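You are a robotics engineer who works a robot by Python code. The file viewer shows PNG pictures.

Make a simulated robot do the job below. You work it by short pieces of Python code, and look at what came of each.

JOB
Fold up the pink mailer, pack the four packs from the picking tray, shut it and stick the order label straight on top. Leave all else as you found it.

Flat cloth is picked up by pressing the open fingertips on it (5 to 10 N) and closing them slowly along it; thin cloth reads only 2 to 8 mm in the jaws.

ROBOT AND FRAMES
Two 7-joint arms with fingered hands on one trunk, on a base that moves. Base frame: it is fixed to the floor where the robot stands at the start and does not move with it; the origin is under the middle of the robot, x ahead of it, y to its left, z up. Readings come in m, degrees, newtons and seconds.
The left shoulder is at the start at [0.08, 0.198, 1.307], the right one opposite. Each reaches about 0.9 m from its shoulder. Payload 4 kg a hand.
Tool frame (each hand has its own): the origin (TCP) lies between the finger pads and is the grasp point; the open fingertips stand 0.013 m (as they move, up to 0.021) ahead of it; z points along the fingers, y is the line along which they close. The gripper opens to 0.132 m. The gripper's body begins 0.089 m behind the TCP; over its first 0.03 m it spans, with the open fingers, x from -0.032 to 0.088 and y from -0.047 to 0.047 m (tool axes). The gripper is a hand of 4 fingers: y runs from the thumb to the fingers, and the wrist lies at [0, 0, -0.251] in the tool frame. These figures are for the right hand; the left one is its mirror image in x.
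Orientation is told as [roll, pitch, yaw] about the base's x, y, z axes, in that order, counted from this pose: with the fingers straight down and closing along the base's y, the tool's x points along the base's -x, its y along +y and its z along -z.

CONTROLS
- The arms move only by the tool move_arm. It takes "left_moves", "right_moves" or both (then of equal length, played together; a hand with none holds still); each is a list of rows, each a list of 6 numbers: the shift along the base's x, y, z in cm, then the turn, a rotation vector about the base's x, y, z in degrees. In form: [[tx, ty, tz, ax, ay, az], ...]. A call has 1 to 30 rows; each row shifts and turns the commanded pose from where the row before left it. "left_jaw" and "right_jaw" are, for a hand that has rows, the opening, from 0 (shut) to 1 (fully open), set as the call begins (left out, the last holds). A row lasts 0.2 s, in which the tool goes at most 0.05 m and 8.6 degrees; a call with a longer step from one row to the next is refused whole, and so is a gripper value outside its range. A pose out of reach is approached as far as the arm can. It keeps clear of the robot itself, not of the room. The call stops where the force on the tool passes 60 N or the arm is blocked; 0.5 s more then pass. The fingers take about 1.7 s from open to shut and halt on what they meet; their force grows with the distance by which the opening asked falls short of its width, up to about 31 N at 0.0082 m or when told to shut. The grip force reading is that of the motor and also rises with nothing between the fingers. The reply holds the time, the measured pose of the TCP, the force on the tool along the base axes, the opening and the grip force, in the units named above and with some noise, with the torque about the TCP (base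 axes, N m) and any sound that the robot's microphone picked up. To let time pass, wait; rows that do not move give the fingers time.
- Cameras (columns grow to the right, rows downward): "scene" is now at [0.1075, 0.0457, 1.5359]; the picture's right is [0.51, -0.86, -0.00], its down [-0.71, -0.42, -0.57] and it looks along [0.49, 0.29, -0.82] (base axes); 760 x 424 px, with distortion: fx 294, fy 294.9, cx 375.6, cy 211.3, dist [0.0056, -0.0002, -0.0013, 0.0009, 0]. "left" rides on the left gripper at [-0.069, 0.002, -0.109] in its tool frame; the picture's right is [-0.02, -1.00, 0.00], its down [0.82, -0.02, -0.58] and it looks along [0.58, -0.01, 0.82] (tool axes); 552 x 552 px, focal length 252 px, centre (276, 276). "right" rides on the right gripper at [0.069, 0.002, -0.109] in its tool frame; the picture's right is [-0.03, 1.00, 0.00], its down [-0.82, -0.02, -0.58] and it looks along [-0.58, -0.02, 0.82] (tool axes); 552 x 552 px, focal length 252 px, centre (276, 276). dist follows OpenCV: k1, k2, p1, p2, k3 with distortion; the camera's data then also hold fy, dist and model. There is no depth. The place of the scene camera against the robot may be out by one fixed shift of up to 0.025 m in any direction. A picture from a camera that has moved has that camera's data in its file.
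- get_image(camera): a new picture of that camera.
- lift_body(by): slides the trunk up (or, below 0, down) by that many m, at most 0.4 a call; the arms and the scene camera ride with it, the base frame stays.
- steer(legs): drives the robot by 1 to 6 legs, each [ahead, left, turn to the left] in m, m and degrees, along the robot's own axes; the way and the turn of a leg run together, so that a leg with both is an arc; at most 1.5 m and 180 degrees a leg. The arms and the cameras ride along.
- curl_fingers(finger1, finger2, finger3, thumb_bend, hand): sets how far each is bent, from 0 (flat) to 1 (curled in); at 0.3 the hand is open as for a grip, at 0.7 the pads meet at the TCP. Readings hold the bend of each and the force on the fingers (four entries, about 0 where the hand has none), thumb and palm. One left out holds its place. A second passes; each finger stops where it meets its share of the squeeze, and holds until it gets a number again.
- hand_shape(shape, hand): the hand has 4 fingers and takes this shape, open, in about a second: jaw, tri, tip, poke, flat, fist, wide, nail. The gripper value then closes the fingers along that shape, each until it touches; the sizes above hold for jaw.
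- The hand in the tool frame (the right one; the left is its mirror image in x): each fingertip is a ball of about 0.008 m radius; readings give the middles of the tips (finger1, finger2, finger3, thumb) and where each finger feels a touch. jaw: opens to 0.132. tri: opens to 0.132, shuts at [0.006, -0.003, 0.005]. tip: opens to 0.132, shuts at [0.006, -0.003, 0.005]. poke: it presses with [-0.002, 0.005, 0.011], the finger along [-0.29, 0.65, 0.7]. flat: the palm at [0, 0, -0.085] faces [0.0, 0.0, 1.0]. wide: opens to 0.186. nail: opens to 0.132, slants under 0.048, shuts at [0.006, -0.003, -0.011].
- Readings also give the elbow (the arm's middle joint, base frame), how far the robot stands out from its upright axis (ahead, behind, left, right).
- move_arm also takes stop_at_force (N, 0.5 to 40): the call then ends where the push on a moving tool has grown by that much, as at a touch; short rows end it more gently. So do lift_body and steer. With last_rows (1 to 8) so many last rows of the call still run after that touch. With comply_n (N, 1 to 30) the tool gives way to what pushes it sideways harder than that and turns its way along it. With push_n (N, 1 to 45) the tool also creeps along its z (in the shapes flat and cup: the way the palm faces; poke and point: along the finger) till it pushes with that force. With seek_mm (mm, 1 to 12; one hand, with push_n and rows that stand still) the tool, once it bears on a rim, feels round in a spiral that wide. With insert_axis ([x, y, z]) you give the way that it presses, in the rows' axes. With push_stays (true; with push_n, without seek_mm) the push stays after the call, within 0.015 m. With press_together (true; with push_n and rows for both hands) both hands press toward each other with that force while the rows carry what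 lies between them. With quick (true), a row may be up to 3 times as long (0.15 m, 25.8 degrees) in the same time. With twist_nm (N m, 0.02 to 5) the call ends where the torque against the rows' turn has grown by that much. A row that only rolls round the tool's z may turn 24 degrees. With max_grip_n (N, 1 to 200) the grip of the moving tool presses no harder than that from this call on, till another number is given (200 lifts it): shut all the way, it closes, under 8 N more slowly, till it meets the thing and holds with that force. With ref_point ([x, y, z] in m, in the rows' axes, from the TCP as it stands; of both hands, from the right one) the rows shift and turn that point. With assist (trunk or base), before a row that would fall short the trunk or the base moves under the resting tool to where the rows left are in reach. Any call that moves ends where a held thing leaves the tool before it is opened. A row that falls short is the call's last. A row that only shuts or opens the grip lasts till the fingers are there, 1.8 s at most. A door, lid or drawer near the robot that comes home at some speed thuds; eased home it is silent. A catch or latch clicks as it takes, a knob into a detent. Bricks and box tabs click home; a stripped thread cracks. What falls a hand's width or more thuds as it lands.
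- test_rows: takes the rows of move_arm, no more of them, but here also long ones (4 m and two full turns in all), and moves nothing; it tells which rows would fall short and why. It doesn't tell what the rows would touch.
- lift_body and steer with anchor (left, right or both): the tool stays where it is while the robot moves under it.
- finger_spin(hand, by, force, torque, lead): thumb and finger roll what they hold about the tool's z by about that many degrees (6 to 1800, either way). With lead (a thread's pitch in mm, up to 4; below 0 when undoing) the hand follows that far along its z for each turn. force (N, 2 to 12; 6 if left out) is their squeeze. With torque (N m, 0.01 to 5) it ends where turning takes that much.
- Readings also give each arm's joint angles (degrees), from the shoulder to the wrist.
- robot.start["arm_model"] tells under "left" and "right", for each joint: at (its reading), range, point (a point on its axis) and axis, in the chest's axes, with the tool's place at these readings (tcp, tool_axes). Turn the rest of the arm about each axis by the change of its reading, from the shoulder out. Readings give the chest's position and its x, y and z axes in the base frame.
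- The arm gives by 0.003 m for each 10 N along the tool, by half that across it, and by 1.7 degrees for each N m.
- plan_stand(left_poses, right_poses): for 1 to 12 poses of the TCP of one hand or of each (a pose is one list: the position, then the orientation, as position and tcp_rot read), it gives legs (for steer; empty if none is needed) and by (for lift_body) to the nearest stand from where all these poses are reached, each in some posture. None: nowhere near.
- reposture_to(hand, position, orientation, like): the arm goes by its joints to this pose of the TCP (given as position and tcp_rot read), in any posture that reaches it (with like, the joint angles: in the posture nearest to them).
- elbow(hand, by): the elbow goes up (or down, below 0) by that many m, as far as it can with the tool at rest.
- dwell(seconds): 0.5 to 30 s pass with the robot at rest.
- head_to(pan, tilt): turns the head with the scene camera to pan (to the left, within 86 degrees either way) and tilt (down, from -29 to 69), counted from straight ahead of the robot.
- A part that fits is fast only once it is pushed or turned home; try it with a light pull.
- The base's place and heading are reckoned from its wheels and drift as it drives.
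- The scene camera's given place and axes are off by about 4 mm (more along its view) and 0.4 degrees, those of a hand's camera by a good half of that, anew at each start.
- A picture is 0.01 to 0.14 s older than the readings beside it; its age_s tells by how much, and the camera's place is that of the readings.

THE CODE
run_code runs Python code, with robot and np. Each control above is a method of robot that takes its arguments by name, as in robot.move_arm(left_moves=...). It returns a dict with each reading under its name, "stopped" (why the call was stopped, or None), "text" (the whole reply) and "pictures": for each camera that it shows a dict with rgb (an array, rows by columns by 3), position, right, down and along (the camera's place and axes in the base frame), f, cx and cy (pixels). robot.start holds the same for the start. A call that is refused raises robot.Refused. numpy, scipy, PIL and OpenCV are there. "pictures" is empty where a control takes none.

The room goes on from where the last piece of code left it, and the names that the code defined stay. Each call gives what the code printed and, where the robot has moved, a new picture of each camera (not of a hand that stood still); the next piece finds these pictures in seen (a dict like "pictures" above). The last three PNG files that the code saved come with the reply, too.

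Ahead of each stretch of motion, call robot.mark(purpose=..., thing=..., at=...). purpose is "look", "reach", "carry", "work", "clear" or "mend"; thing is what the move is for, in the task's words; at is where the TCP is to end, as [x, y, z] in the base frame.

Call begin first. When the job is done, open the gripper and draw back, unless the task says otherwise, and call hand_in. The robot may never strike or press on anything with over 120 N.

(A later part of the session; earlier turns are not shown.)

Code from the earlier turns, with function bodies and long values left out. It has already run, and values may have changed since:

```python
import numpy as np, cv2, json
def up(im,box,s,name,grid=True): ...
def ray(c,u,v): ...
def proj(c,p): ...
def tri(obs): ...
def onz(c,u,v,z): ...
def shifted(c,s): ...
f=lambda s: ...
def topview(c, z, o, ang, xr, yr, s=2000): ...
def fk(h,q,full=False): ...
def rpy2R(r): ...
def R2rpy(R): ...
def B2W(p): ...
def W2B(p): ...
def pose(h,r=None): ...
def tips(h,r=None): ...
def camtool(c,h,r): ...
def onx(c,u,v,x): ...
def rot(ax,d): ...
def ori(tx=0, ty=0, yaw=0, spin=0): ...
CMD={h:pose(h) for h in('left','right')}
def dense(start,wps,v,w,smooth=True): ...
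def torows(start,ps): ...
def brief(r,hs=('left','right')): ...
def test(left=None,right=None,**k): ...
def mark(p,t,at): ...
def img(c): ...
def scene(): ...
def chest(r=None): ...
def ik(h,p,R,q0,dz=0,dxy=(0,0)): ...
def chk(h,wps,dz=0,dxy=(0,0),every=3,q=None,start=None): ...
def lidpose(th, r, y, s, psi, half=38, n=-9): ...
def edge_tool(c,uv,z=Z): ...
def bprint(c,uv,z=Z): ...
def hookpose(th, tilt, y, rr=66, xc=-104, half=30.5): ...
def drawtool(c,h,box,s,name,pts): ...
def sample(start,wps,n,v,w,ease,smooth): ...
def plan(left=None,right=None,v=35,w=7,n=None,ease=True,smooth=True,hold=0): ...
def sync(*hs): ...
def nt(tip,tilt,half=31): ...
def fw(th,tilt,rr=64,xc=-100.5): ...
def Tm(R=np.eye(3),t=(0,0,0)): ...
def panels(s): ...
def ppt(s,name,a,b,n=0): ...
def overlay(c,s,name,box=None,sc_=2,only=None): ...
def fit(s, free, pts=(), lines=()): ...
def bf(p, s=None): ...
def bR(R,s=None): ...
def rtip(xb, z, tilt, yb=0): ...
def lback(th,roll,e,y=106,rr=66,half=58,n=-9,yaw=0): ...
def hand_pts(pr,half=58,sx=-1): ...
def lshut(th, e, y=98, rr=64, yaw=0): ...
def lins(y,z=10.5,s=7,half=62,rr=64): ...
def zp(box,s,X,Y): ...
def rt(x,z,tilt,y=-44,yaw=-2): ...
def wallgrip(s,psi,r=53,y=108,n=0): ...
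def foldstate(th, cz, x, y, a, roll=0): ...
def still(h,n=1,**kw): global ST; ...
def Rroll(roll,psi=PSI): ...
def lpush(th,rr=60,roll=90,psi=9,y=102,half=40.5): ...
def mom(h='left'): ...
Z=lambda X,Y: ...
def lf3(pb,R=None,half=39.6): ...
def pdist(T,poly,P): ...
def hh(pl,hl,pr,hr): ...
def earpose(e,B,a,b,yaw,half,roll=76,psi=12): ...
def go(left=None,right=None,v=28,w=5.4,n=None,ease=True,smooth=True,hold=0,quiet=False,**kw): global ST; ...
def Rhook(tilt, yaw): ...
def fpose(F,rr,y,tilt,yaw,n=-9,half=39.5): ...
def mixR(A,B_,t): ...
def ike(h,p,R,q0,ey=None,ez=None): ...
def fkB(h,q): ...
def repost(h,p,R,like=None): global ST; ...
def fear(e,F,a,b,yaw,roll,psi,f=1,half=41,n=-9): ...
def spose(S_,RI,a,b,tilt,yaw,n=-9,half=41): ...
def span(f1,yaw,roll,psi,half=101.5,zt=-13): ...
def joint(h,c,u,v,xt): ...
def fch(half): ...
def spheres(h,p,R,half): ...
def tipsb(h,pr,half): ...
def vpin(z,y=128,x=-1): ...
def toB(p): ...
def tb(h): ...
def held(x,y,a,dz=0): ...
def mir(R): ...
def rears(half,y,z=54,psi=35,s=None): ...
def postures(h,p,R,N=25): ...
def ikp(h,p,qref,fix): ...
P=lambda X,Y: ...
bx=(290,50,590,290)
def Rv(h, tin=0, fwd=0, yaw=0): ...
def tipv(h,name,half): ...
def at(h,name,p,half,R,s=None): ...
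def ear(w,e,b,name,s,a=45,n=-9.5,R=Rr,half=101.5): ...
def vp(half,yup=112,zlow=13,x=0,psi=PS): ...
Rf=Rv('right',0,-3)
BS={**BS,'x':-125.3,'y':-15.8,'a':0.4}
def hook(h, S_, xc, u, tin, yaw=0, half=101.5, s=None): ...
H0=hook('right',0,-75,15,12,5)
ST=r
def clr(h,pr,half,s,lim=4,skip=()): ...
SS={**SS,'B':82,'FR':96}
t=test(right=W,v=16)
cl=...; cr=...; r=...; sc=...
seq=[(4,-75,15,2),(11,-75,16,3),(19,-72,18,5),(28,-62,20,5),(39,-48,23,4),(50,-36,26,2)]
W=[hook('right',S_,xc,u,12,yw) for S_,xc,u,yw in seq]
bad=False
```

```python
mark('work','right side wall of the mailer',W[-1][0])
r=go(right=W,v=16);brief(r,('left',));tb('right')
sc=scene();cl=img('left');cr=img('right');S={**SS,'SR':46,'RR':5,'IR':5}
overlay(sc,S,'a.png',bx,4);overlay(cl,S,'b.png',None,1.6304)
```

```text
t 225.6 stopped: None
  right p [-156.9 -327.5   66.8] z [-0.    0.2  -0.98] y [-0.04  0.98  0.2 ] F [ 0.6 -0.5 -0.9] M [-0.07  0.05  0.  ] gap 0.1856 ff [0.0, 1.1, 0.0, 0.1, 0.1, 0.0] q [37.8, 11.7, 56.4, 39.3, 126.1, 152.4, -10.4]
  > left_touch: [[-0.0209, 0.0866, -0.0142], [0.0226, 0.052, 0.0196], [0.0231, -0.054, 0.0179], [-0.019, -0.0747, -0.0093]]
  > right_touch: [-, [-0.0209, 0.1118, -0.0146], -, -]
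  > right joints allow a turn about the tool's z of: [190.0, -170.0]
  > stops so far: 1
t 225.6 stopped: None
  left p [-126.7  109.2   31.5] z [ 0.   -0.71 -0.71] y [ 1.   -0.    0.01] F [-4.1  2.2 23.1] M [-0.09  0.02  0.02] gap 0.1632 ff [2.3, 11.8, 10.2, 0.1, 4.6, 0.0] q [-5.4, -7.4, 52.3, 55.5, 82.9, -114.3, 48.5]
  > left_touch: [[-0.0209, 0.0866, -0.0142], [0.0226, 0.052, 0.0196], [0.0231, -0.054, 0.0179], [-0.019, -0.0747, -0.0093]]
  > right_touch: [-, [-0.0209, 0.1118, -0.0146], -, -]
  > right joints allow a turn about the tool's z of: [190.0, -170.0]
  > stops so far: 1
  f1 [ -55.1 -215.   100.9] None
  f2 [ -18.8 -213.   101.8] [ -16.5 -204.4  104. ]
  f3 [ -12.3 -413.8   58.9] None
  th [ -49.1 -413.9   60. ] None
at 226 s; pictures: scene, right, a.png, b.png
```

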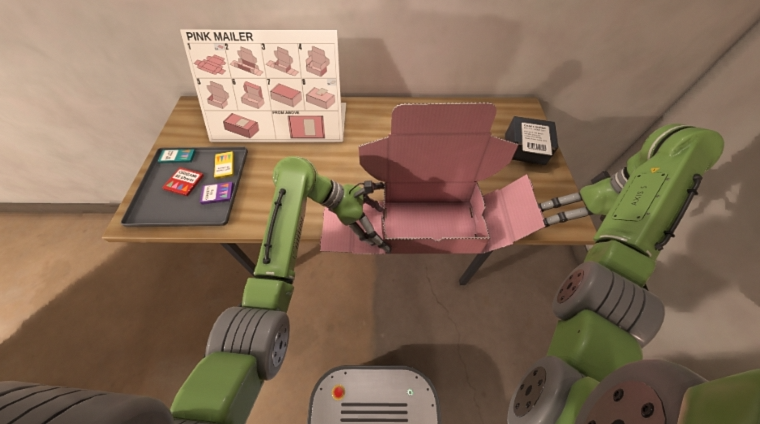

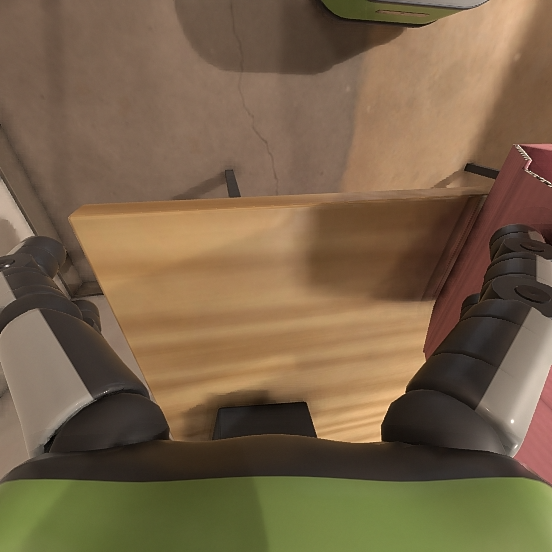

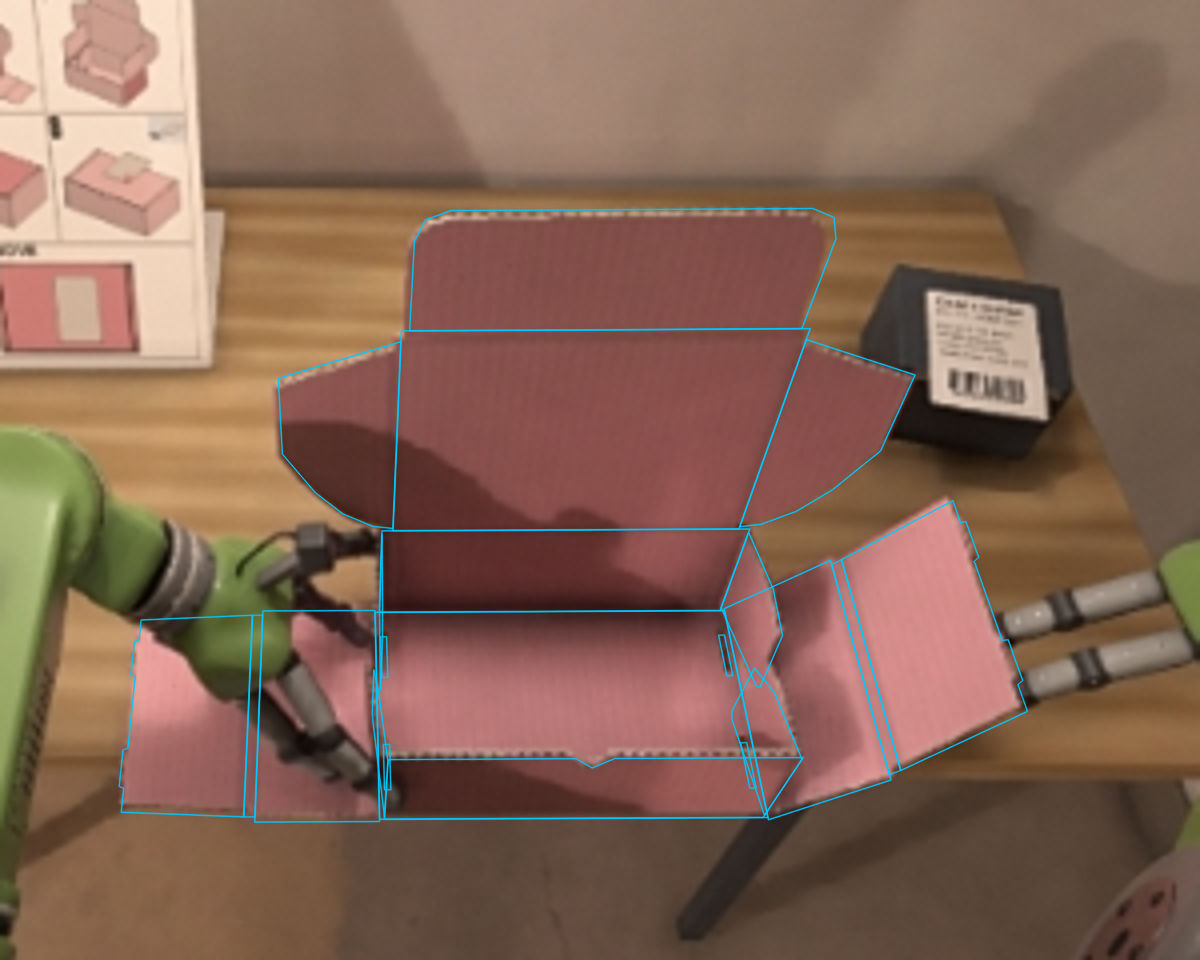

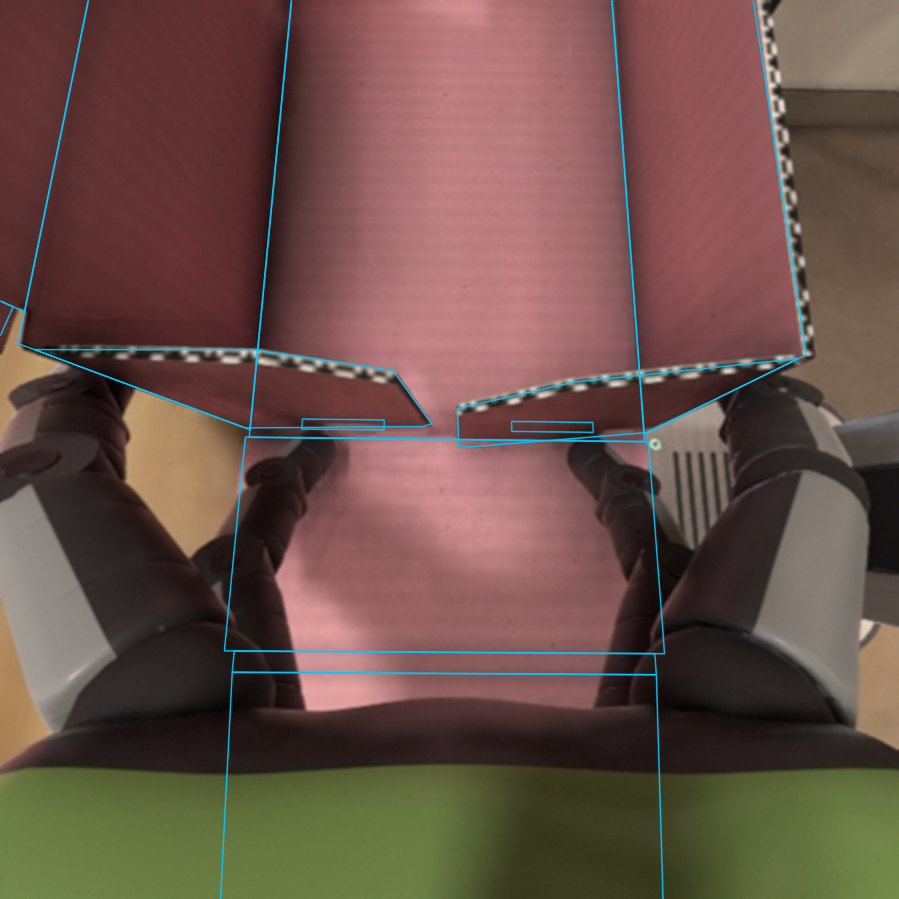

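```python
def rollp(h,S_,Rr_,I_,b,xc,half,tin,fwd=0,s=None,n=-9.3):
    c='L' if h=='left' else 'R';sy=1 if h=='left' else -1
    st={**(s or SS),'S'+c:S_,'R'+c:Rr_,'I'+c:I_};R=bR(Rv(h,tin,fwd),st)
    return (ppt(st,'I'+c,xc,sy*b,n)-R@tipv(h,'in',half),R),st
seq=[(55,5,5,50,-28,86,12),(65,6,6,49,-20,63,12),(76,7,7,48,-15,42,12),(85,8,8,48,-12,33,11),(92,16,16,48,-10,33,8)]
W=[]
for a_ in seq:
    pr,st=rollp('right',*a_);W.append(pr);print(a_,pr[0].round(0),clr('right',pr,a_[5],st,4))
q=chk('right',W,every=2);t=test(right=W,n=11)
```

```text
(55, 5, 5, 50, -28, 86, 12) [-151. -298.   93.] {'f1d|IR-': 1, 'f1T|IR-': 0, 'f2d|IR-': 1, 'f2T|IR-': 0}
(65, 6, 6, 49, -20, 63, 12) [-144. -254.  115.] {'f1m|IR-': 1, 'f1d|IR-': 0, 'f1T|IR-': 0, 'f2m|IR-': 1, 'f2d|IR-': 0, 'f2T|IR-': 0}
(76, 7, 7, 48, -15, 42, 12) [-139. -207.  127.] {'f1m|IR-': -5, 'f1d|IR-': -6, 'f1T|IR-': 0, 'f2m|IR-': -5, 'f2d|IR-': -6, 'f2T|IR-': 0}
(85, 8, 8, 48, -12, 33, 11) [-136. -176.  133.] {'f1m|IR-': -3, 'f1d|IR-': -5, 'f1T|IR-': 0, 'f2m|IR-': -3, 'f2d|IR-': -5, 'f2T|IR-': 0}
(92, 16, 16, 48, -10, 33, 8) [-134. -146.  130.] {'f1d|IR-': 1, 'f1T|IR-': 0, 'f2d|IR-': 1, 'f2T|IR-': 0}
0 [-154. -312.   82.] [ 36.  10.  61.  38. 124. 156. -10.]  elb [-395. -187.  264.] wr [-152. -364.  327.]
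2 [-147. -276.  106.] [ 32.   5.  70.  36. 119. 161. -10.]  elb [-398. -169.  275.] wr [-147. -328.  352.]
4 [-141. -234.  121.] [ 28.   1.  78.  34. 118. 163.  -6.]  elb [-403. -149.  283.] wr [-141. -286.  367.]
6 [-137. -190.  131.] [ 22.  -4.  84.  34. 118. 163.  -1.]  elb [-409. -129.  287.] wr [-137. -240.  377.]
8 [-134. -146.  130.] [ 15.  -9.  85.  40. 116. 163.   6.]  elb [-415. -106.  279.] wr [-134. -181.  379.]
11 rows: every row is in reach
right fingertips at the last pose, as now bent (base frame): [[0.336, 0.292, 0.959], [0.37, 0.305, 0.96], [0.438, 0.113, 0.931], [0.402, 0.102, 0.932]]
at 226 s; pictures: scene
```

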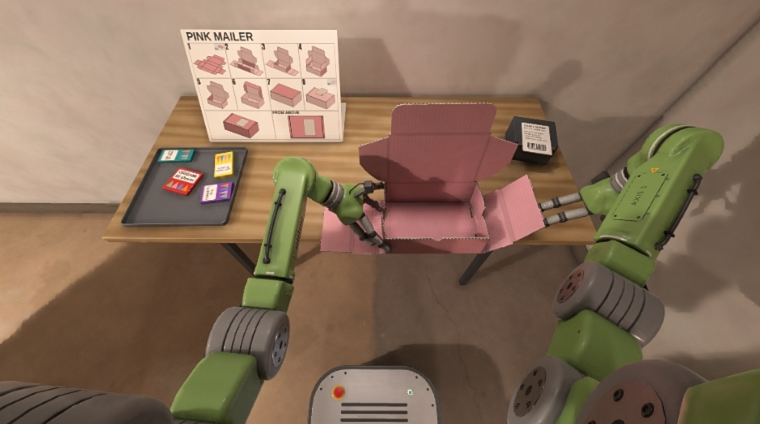

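```python
seq=[(55,5,5,50,-28,86,12,1),(65,6,6,49,-20,63,13,3),(76,7,7,48,-15,42,14,4),(85,8,8,48,-12,33,12,4),(92,16,16,48,-10,33,8,4)]
W=[rollp('right',*a_)[0] for a_ in seq]
t=test(right=W,n=11)
if 'every row' in t['text']:
    mark('work','right side wall of the mailer',W[-1][0])
    r=go(right=W,n=11,right_jaw=0.27,max_grip_n=30);brief(r,('left',));tb('right');print(r['right_fingertips'])
    sc=scene();cl=img('left');cr=img('right');S={**SS,'SR':92,'RR':16,'IR':16,'BR':91}
    overlay(sc,S,'a.png',bx,4);overlay(cl,S,'b.png',None,1.6304);overlay(cr,S,'c.png',None,1.6304)
```

```text
11 rows: every row is in reach
right fingertips at the last pose, as now bent (base frame): [[0.334, 0.291, 0.957], [0.368, 0.304, 0.961], [0.438, 0.113, 0.932], [0.402, 0.102, 0.93]]
t 228.4 stopped: None
  right p [-135.1 -144.8  130.4] z [ 0.07  0.14 -0.99] y [-0.02  0.99  0.14] F [ 0.1 -2.2  0.4] M [0.06 0.01 0.04] gap 0.043 ff [1.8, 0.1, 0.1, 0.1, 0.2, 0.0] q [15.6, -11.7, 80.5, 51.6, 115.4, 164.2, 3.9]
  > left_touch: [[-0.021, 0.0857, -0.0126], [0.0232, 0.0525, 0.019], [0.0232, -0.0538, 0.018], [-0.0198, -0.0749, -0.0094]]
  > right_touch: [[0.0192, 0.0465, -0.0058], -, -, -]
  > right joints allow a turn about the tool's z of: [160.0, -190.0]
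  > stops so far: 1
t 228.4 stopped: None
  left p [-126.8  109.1   31.5] z [ 0.   -0.71 -0.71] y [ 1.   -0.    0.01] F [-2.8  1.7 22.9] M [-0.03 -0.06  0.05] gap 0.1626 ff [2.2, 11.6, 10.1, 0.0, 4.4, 0.1] q [-5.5, -7.4, 52.3, 55.5, 82.7, -114.3, 48.6]
  > left_touch: [[-0.021, 0.0857, -0.0126], [0.0232, 0.0525, 0.019], [0.0232, -0.0538, 0.018], [-0.0198, -0.0749, -0.0094]]
  > right_touch: [[0.0192, 0.0465, -0.0058], -, -, -]
  > right joints allow a turn about the tool's z of: [160.0, -190.0]
  > stops so far: 1
  f1 [ -29.  -105.7  128.6] [-30.9 -83.7 141.2]
  f2 [   7.3 -104.   131.3] None
  f3 [   7.5 -153.6  124.4] None
  th [ -28.8 -158.8  119.8] None
[[0.0183, 0.023, 0.0037], [-0.0181, 0.0245, 0.0039], [-0.0176, -0.0256, 0.0038], [0.0189, -0.0308, 0.005]]
at 228 s; pictures: scene, right, a.png, b.png, c.png
```

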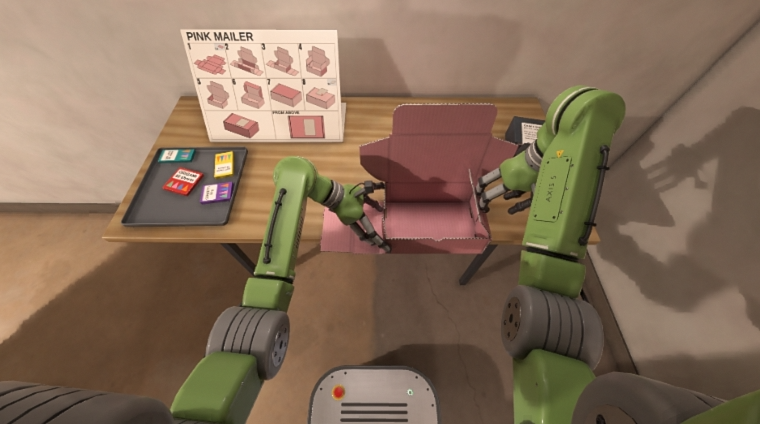

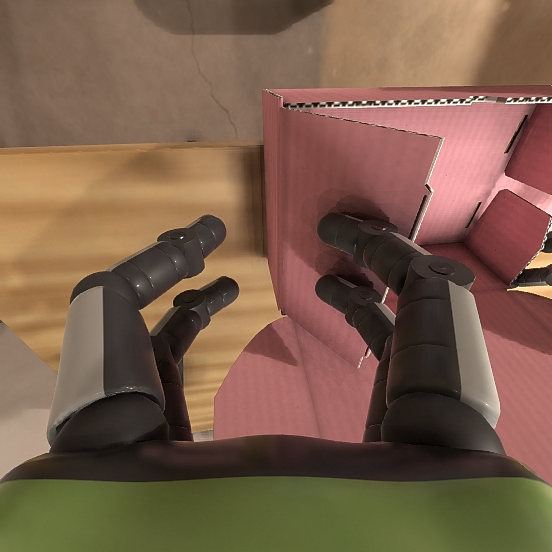

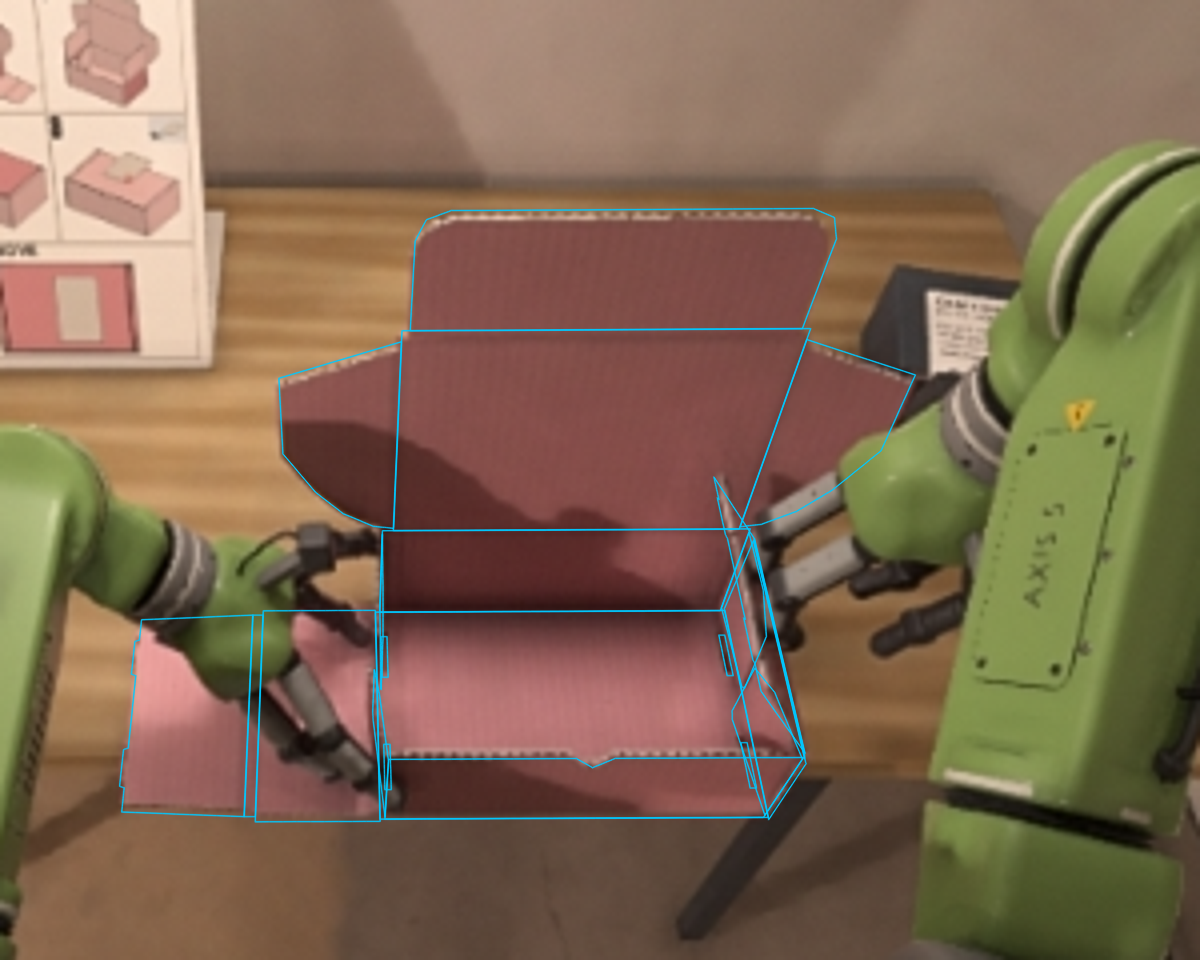

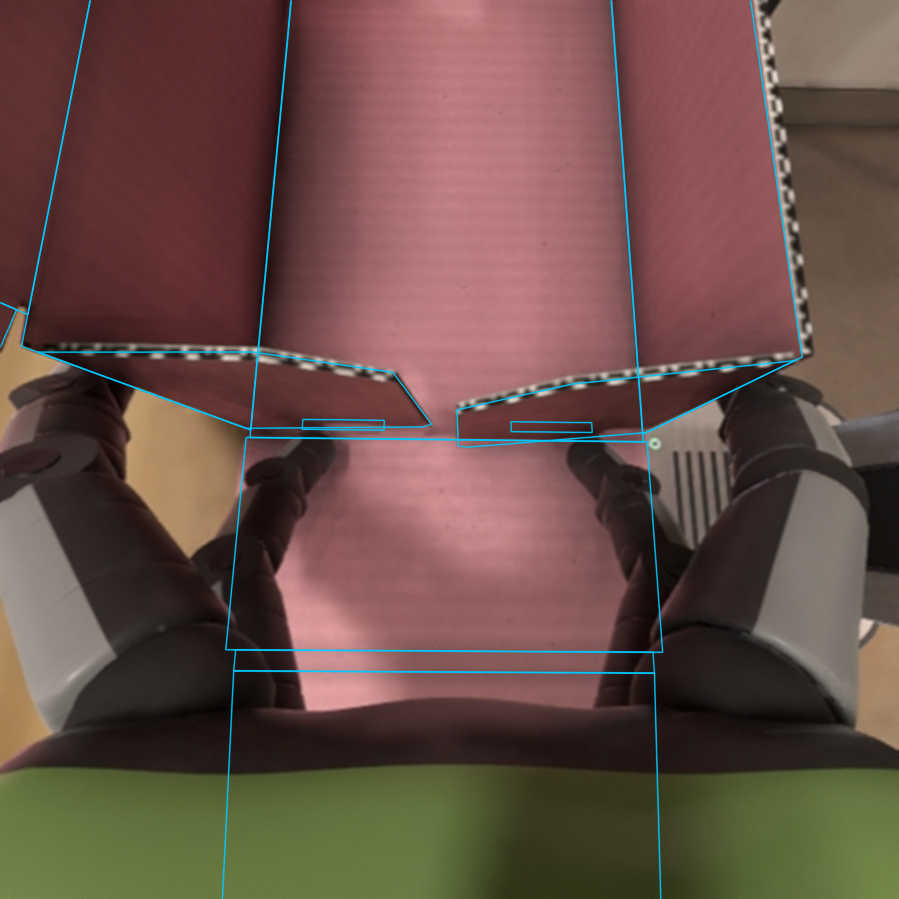

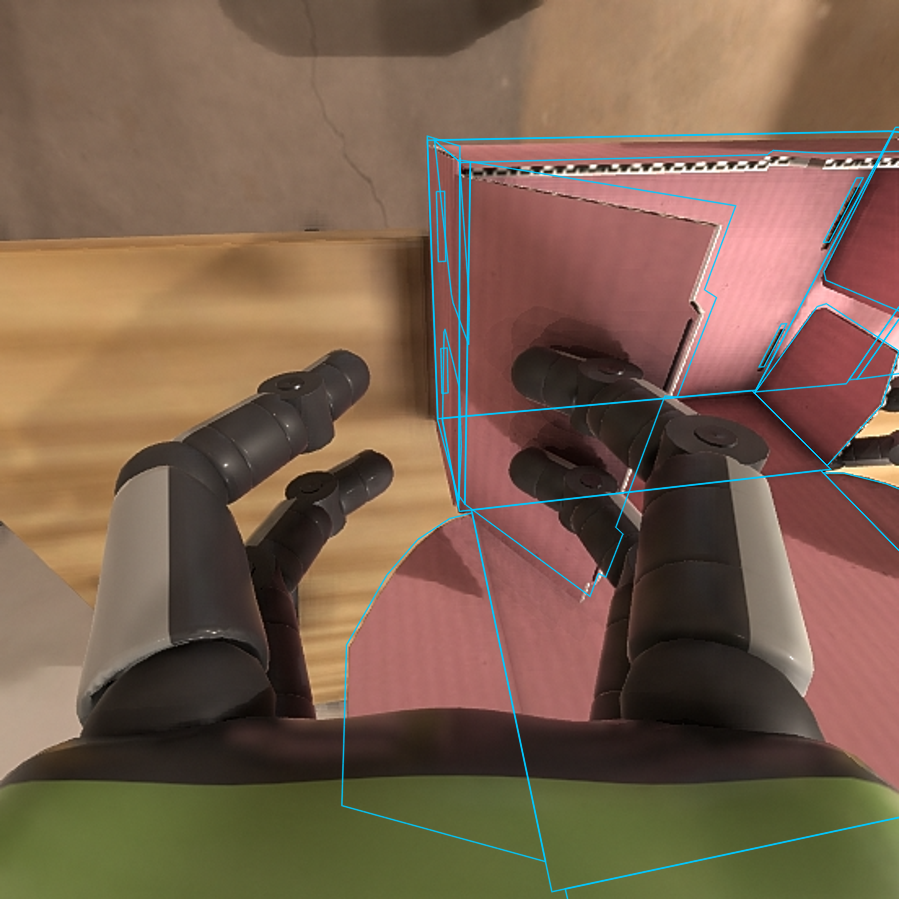

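```python
s={**SS,'SR':92,'RR':14,'IR':14,'BR':91}
pts=[(cr,P(719,225),'IR',(-71.5,-76.5)),(cr,P(583,601),'IR',(71.5,-76.5)),(cr,P(430,145),'SR',(-78.5,0)),(cr,P(436,419),'SR',(78.5,0)),(cr,P(860,178),'bottom',(-57,115,1)),(cr,P(828,246),'bottom',(-25,115,1)),(cr,P(783,326),'bottom',(25,115,1)),(cr,P(762,368),'bottom',(57,115,1)),(cr,P(461,174),'F',(-77,-117.5))]
S1=fit(s,['x','y','a','IR','F'],pts)
BS={**BS,'x':S1['x'],'y':S1['y'],'a':S1['a']};SS={**SS,'x':S1['x'],'y':S1['y'],'a':S1['a'],'BR':91}
seq=[(92,24,22,48,-10,33,6,3),(92,33,30,48,-10,36,3,2),(92,41,36,49,-10,36,1,1)]
W=[]
for a_ in seq:
    pr,st=rollp('right',*a_);W.append(pr);print(a_,pr[0].round(0),tipsb('right',pr,a_[5]),clr('right',pr,a_[5],st,4))
t=test(right=W,n=6)
if 'every row' in t['text']:
    mark('work','right inner wall of the mailer',W[-1][0])
    r=go(right=W,n=6,right_jaw=0.31);brief(r,('left',));tb('right');print(r['right_fingertips'])
    sc=scene();cl=img('left');cr=img('right');S=st
    overlay(sc,S,'a.png',bx,4);overlay(cr,S,'c.png',None,1.6304)
```

```text
{'x': -123.0, 'y': -15.1, 'a': 0.8, 'B': 82, 'F': 92.1, 'BL': 89.2, 'FL': 85.0, 'SL': 0, 'Lid': 0, 'Tk': 3, 'BR': 91, 'FR': 96, 'SR': 92, 'RR': 14, 'IR': 14.8} res [ 0.8 -0.8  0.7  2.4 -1.8 -0.8  1.7  2.5 -0.4  1.5 -1.1 -0.9  0.7 -0.2  0.   0.2 -0.4 -0. ]
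(92, 24, 22, 48, -10, 33, 6, 3) [-131. -134.  125.] {'f1T': array([-28., -85., 123.]), 'f2T': array([  8., -85., 125.]), 'f3T': array([   8., -151.,  118.]), 'thT': array([ -28., -151.,  116.])} {'f1d|IR-': 1, 'f1T|IR-': 0, 'f2d|IR-': 2, 'f2T|IR-': 1}
(92, 33, 30, 48, -10, 36, 3, 2) [-132. -126.  116.] {'f1T': array([-28., -74., 112.]), 'f2T': array([  8., -74., 114.]), 'f3T': array([   8., -146.,  110.]), 'thT': array([ -28., -146.,  109.])} {'f1d|IR-': 2, 'f1T|IR-': 0, 'f2d|IR-': 3, 'f2T|IR-': 1}
(92, 41, 36, 49, -10, 36, 1, 1) [-132. -118.  106.] {'f1T': array([-28., -67., 102.]), 'f2T': array([  8., -67., 102.]), 'f3T': array([   8., -139.,  101.]), 'thT': array([ -28., -139.,  100.])} {'f1d|IR-': 3, 'f1T|IR-': 0, 'f2d|IR-': 3, 'f2T|IR-': 1}
6 rows: every row is in reach
right fingertips at the last pose, as now bent (base frame): [[0.35, 0.259, 0.903], [0.385, 0.269, 0.904], [0.408, 0.207, 0.903], [0.373, 0.194, 0.902]]
t 230.7 stopped: None
  right p [-132.5 -115.3  108.5] z [ 0.02  0.02 -1.  ] y [-0.01  1.    0.02] F [ 0.1 -0.8  2. ] M [0.08 0.08 0.05] gap 0.0577 ff [2.2, 0.0, 0.0, 0.1, 0.0, 0.0] q [7.4, -13.8, 82.5, 46.7, 117.9, 152.0, 18.9]
  > left_touch: [[-0.0213, 0.0859, -0.0133], [0.0234, 0.0521, 0.0192], [0.0225, -0.0536, 0.0179], [-0.0197, -0.075, -0.009]]
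  > right_touch: [[0.0234, 0.039, 0.014], -, -, -]
  > right joints allow a turn about the tool's z of: [160.0, -200.0]
  > stops so far: 1
t 230.7 stopped: None
  left p [-127.   109.2   31.5] z [ 0.   -0.71 -0.71] y [ 1.   -0.    0.01] F [-1.4  0.8 22.5] M [ 0.02 -0.03  0.01] gap 0.1624 ff [1.6, 11.8, 10.7, 0.0, 3.5, 0.0] q [-5.5, -6.3, 49.6, 57.4, 82.9, -114.7, 49.0]
  > left_touch: [[-0.0213, 0.0859, -0.0133], [0.0234, 0.0521, 0.0192], [0.0225, -0.0536, 0.0179], [-0.0197, -0.075, -0.009]]
  > right_touch: [[0.0234, 0.039, 0.014], -, -, -]
  > right joints allow a turn about the tool's z of: [160.0, -200.0]
  > stops so far: 1
  f1 [-28.8 -62.1 104.2] [-34.  -60.8  94.7]
  f2 [  7.8 -64.1 105.4] None
  f3 [   7.8 -135.6  102.7] None
  th [ -30.  -137.9  101.6] None
[[0.018, 0.0379, 0.0046], [-0.0186, 0.0359, 0.0042], [-0.0186, -0.0357, 0.0055], [0.0193, -0.038, 0.0057]]
at 231 s; pictures: scene, right, a.png, c.png
```

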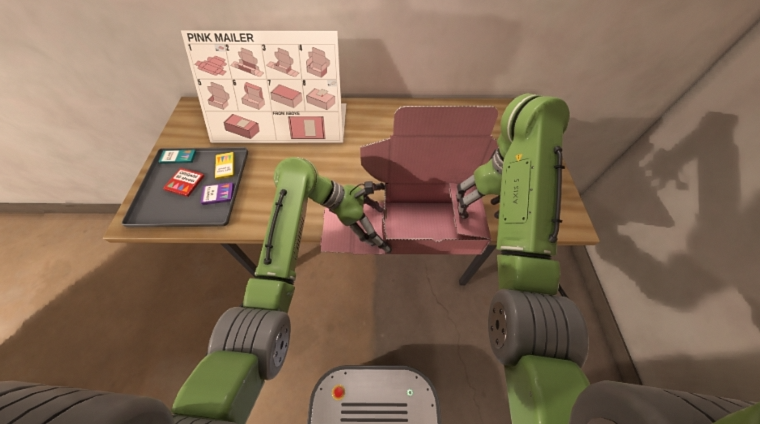

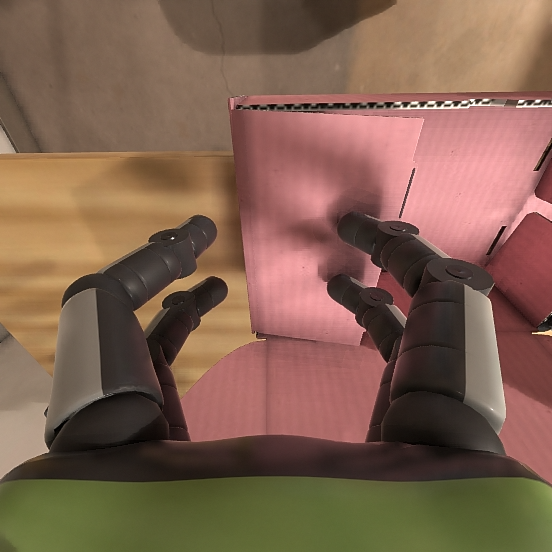

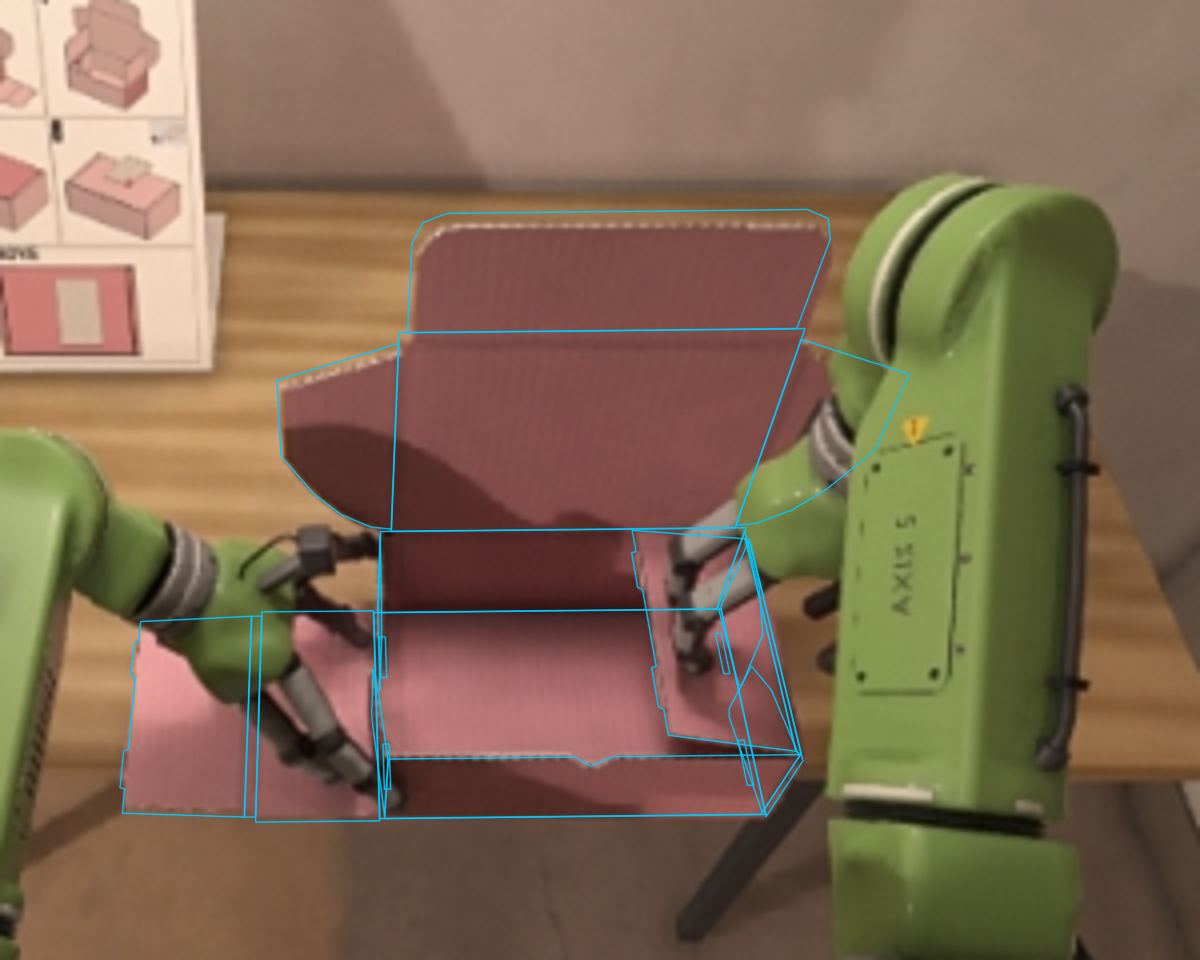

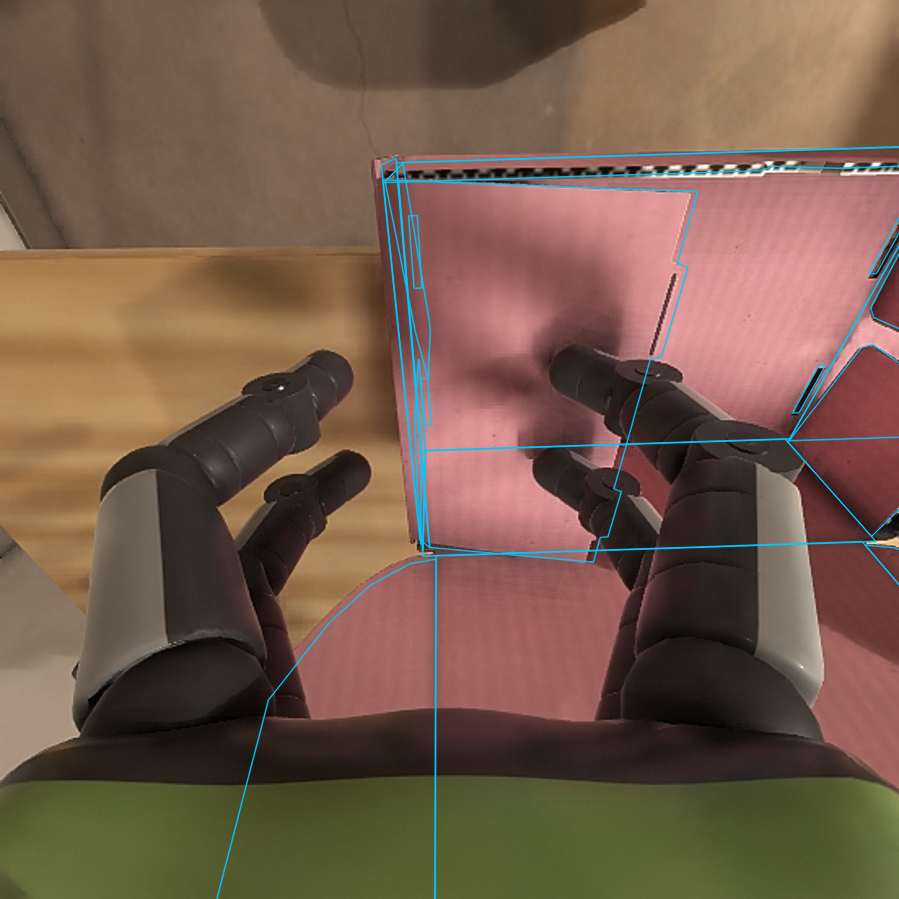

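```python
BS={**BS,'y':-16.5};SS={**SS,'y':-16.5,'B':83.5}
W=[at('right','in',(-8,-60,84),36.5,Rv('right')),at('right','in',(-6,-60,66),36.5,Rv('right')),at('right','in',(-4,-61,50),36.5,Rv('right'))]
mark('work','right inner wall of the mailer',W[-1][0])
r=go(right=W,n=8,stop_at_force=14);brief(r,('left',));tb('right');print(r['right_fingertips'])
sc=scene();cl=img('left');cr=img('right');S={**SS,'SR':90,'RR':68,'IR':60}
overlay(sc,S,'a.png',bx,4);overlay(cl,S,'b.png',None,1.6304);overlay(cr,S,'c.png',None,1.6304)
```

```text
t 233.5 stopped: None
  right p [-126.4 -112.1   57.9] z [ 0.  0. -1.] y [-0.02  1.    0.  ] F [0.  0.6 2.6] M [ 0.11  0.04 -0.02] gap 0.058 ff [1.8, 0.3, 0.0, 0.1, 0.1, 0.1] q [6.1, -10.5, 70.0, 51.5, 123.2, 144.0, 26.0]
  > left_touch: [[-0.0212, 0.0868, -0.0123], [0.0223, 0.0521, 0.0188], [0.0227, -0.0543, 0.018], [-0.0192, -0.0748, -0.0092]]
  > right_touch: [[0.0214, 0.0354, 0.0129], -, -, -]
  > right joints allow a turn about the tool's z of: [160.0, -210.0]
  > stops so far: 1
t 233.5 stopped: None
  left p [-127.3  109.2   31.6] z [ 0.   -0.71 -0.7 ] y [ 1.   -0.    0.01] F [-4.6  0.4 23.3] M [ 0.03 -0.02  0.01] gap 0.1624 ff [1.6, 11.7, 10.9, 0.0, 4.4, 0.0] q [-5.5, -6.3, 49.6, 57.4, 83.0, -114.7, 49.0]
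  > left_touch: [[-0.0212, 0.0868, -0.0123], [0.0223, 0.0521, 0.0188], [0.0227, -0.0543, 0.018], [-0.0192, -0.0748, -0.0092]]
  > right_touch: [[0.0214, 0.0354, 0.0129], -, -, -]
  > right joints allow a turn about the tool's z of: [160.0, -210.0]
  > stops so far: 1
  f1 [-22.8 -58.2  53.2] [-26.3 -60.2  45.1]
  f2 [ 12.6 -58.3  52. ] None
  f3 [  14.  -131.2   52.3] None
  th [ -23.9 -133.6   52. ] None
[[0.0179, 0.0374, 0.0048], [-0.0175, 0.0372, 0.0061], [-0.0186, -0.0357, 0.0055], [0.0193, -0.038, 0.0057]]
at 234 s; pictures: scene, right, a.png, b.png, c.png
```

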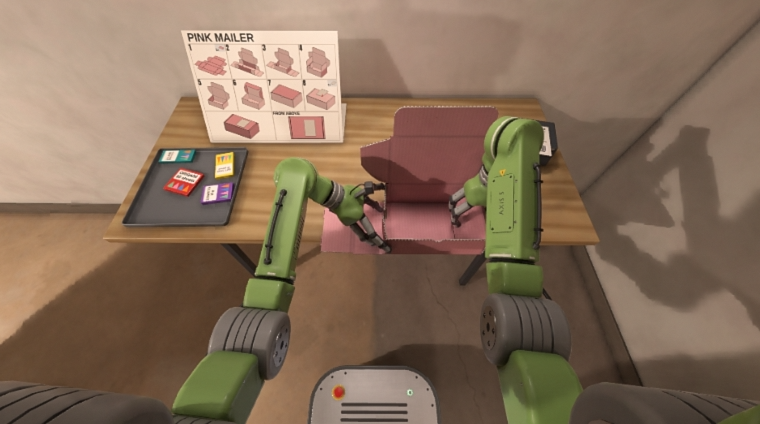

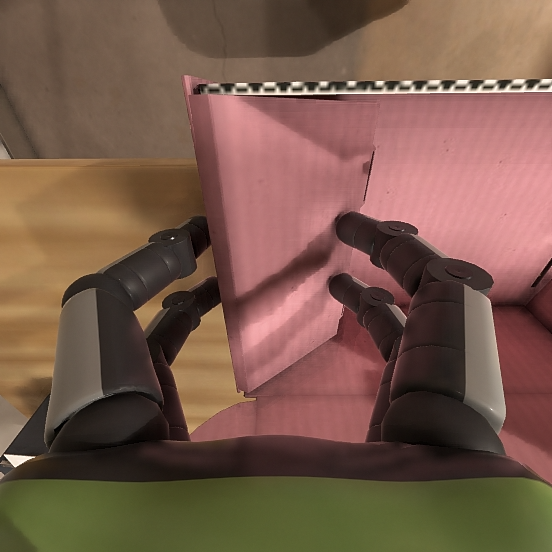

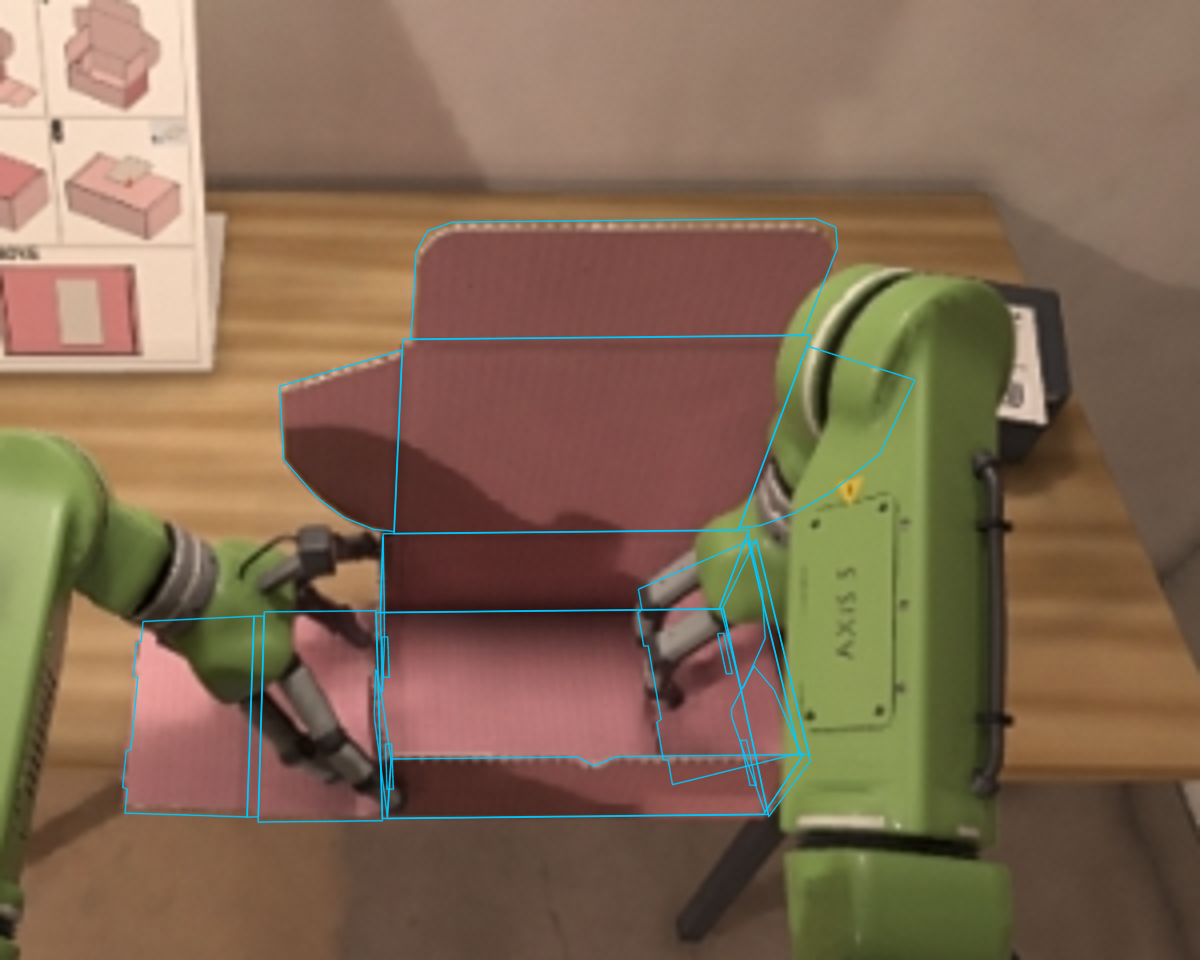

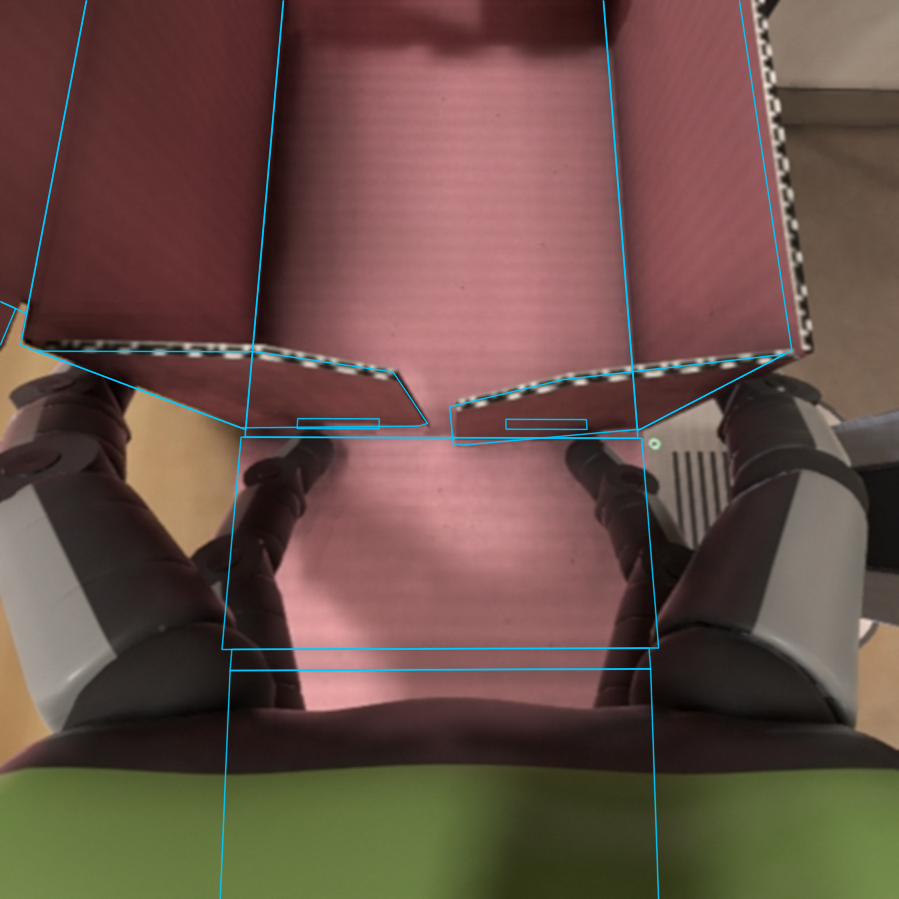

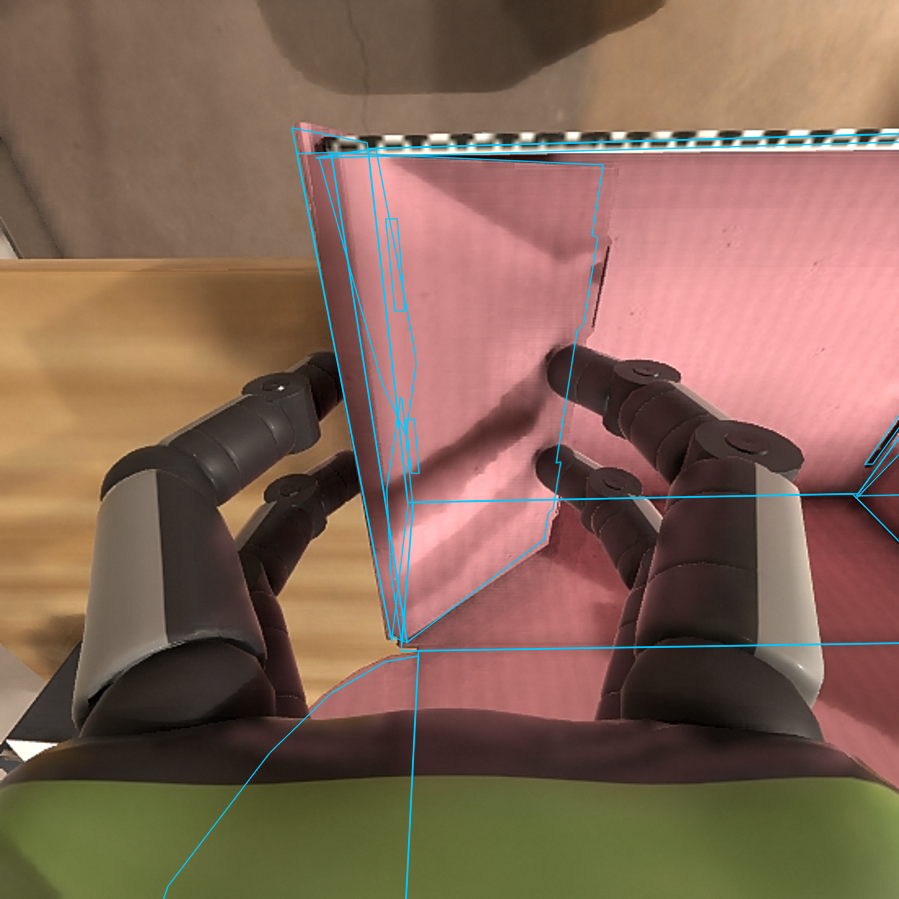

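```python
Rq=bR(Rv('right'))
W=[(bf((-3,-104,50)),Rq),(bf((-2,-112,40)),Rq),(bf((-1,-118,31)),Rq)]
mark('work','right inner wall of the mailer',W[-1][0])
r=go(right=W,n=5,ease=False,hold=3,right_jaw=0.0,max_grip_n=7);brief(r,('left',));tb('right');print(r['right_fingertips'],r['right_finger_force'])
sc=scene();cl=img('left');cr=img('right');S={**SS,'SR':90,'RR':85,'IR':90,'F':90}
overlay(sc,S,'a.png',bx,4);overlay(cl,S,'b.png',None,1.6304);overlay(cr,S,'c.png',None,1.6304)
```

```text
t 235.6 stopped: None
  right p [-123.7 -133.2   34.3] z [ 0.  0. -1.] y [-0.02  1.    0.  ] F [ 0.8 -1.   1.3] M [ 0.03  0.01 -0.03] gap 0.0238 ff [0.7, 1.0, 1.2, 0.0, 1.1, 0.1] q [8.8, -8.5, 64.4, 52.5, 127.0, 138.8, 27.2]
  > left_mean force: [-3.83, -1.06, 23.15]
  > left_touch: [[-0.0209, 0.0868, -0.0125], [0.0226, 0.0518, 0.0197], [0.0232, -0.0541, 0.0177], [-0.0198, -0.075, -0.0087]]
  > right_mean force: [-0.52, 0.64, 1.26]
  > right_touch: [[0.019, 0.0336, 0.0075], [-0.0178, 0.032, 0.0078], [-0.0188, -0.0041, 0.0058], [0.0183, -0.0038, 0.0046]]
  > right joints allow a turn about the tool's z of: [160.0, -210.0]
  > stops so far: 1
t 235.6 stopped: None
  left p [-127.2  109.1   31.6] z [ 0.   -0.71 -0.71] y [ 1.   -0.    0.01] F [-4.1  1.  22.9] M [ 0.04 -0.01 -0.03] gap 0.1624 ff [1.6, 11.6, 11.2, 0.1, 4.5, 0.0] q [-5.5, -6.4, 49.6, 57.5, 83.0, -114.7, 49.0]
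  > left_mean force: [-3.83, -1.06, 23.15]
  > left_touch: [[-0.0209, 0.0868, -0.0125], [0.0226, 0.0518, 0.0197], [0.0232, -0.0541, 0.0177], [-0.0198, -0.075, -0.0087]]
  > right_mean force: [-0.52, 0.64, 1.26]
  > right_touch: [[0.019, 0.0336, 0.0075], [-0.0178, 0.032, 0.0078], [-0.0188, -0.0041, 0.0058], [0.0183, -0.0038, 0.0046]]
  > right joints allow a turn about the tool's z of: [160.0, -210.0]
  > stops so far: 1
  f1 [-20.4 -77.3  29.1] [-21.3 -83.1  26.8]
  f2 [ 16.1 -78.4  29.5] [ 15.5 -84.6  26.6]
  f3 [  16.1 -126.7   28. ] [  16.5 -120.7   28.6]
  th [ -21.1 -127.8   29.4] [ -20.6 -120.5   29.6]
[[0.0181, 0.0394, 0.0052], [-0.0184, 0.0382, 0.0049], [-0.0184, -0.0101, 0.0063], [0.0188, -0.0111, 0.0048]] 3.4
at 236 s; pictures: scene, right, a.png, b.png, c.png
```

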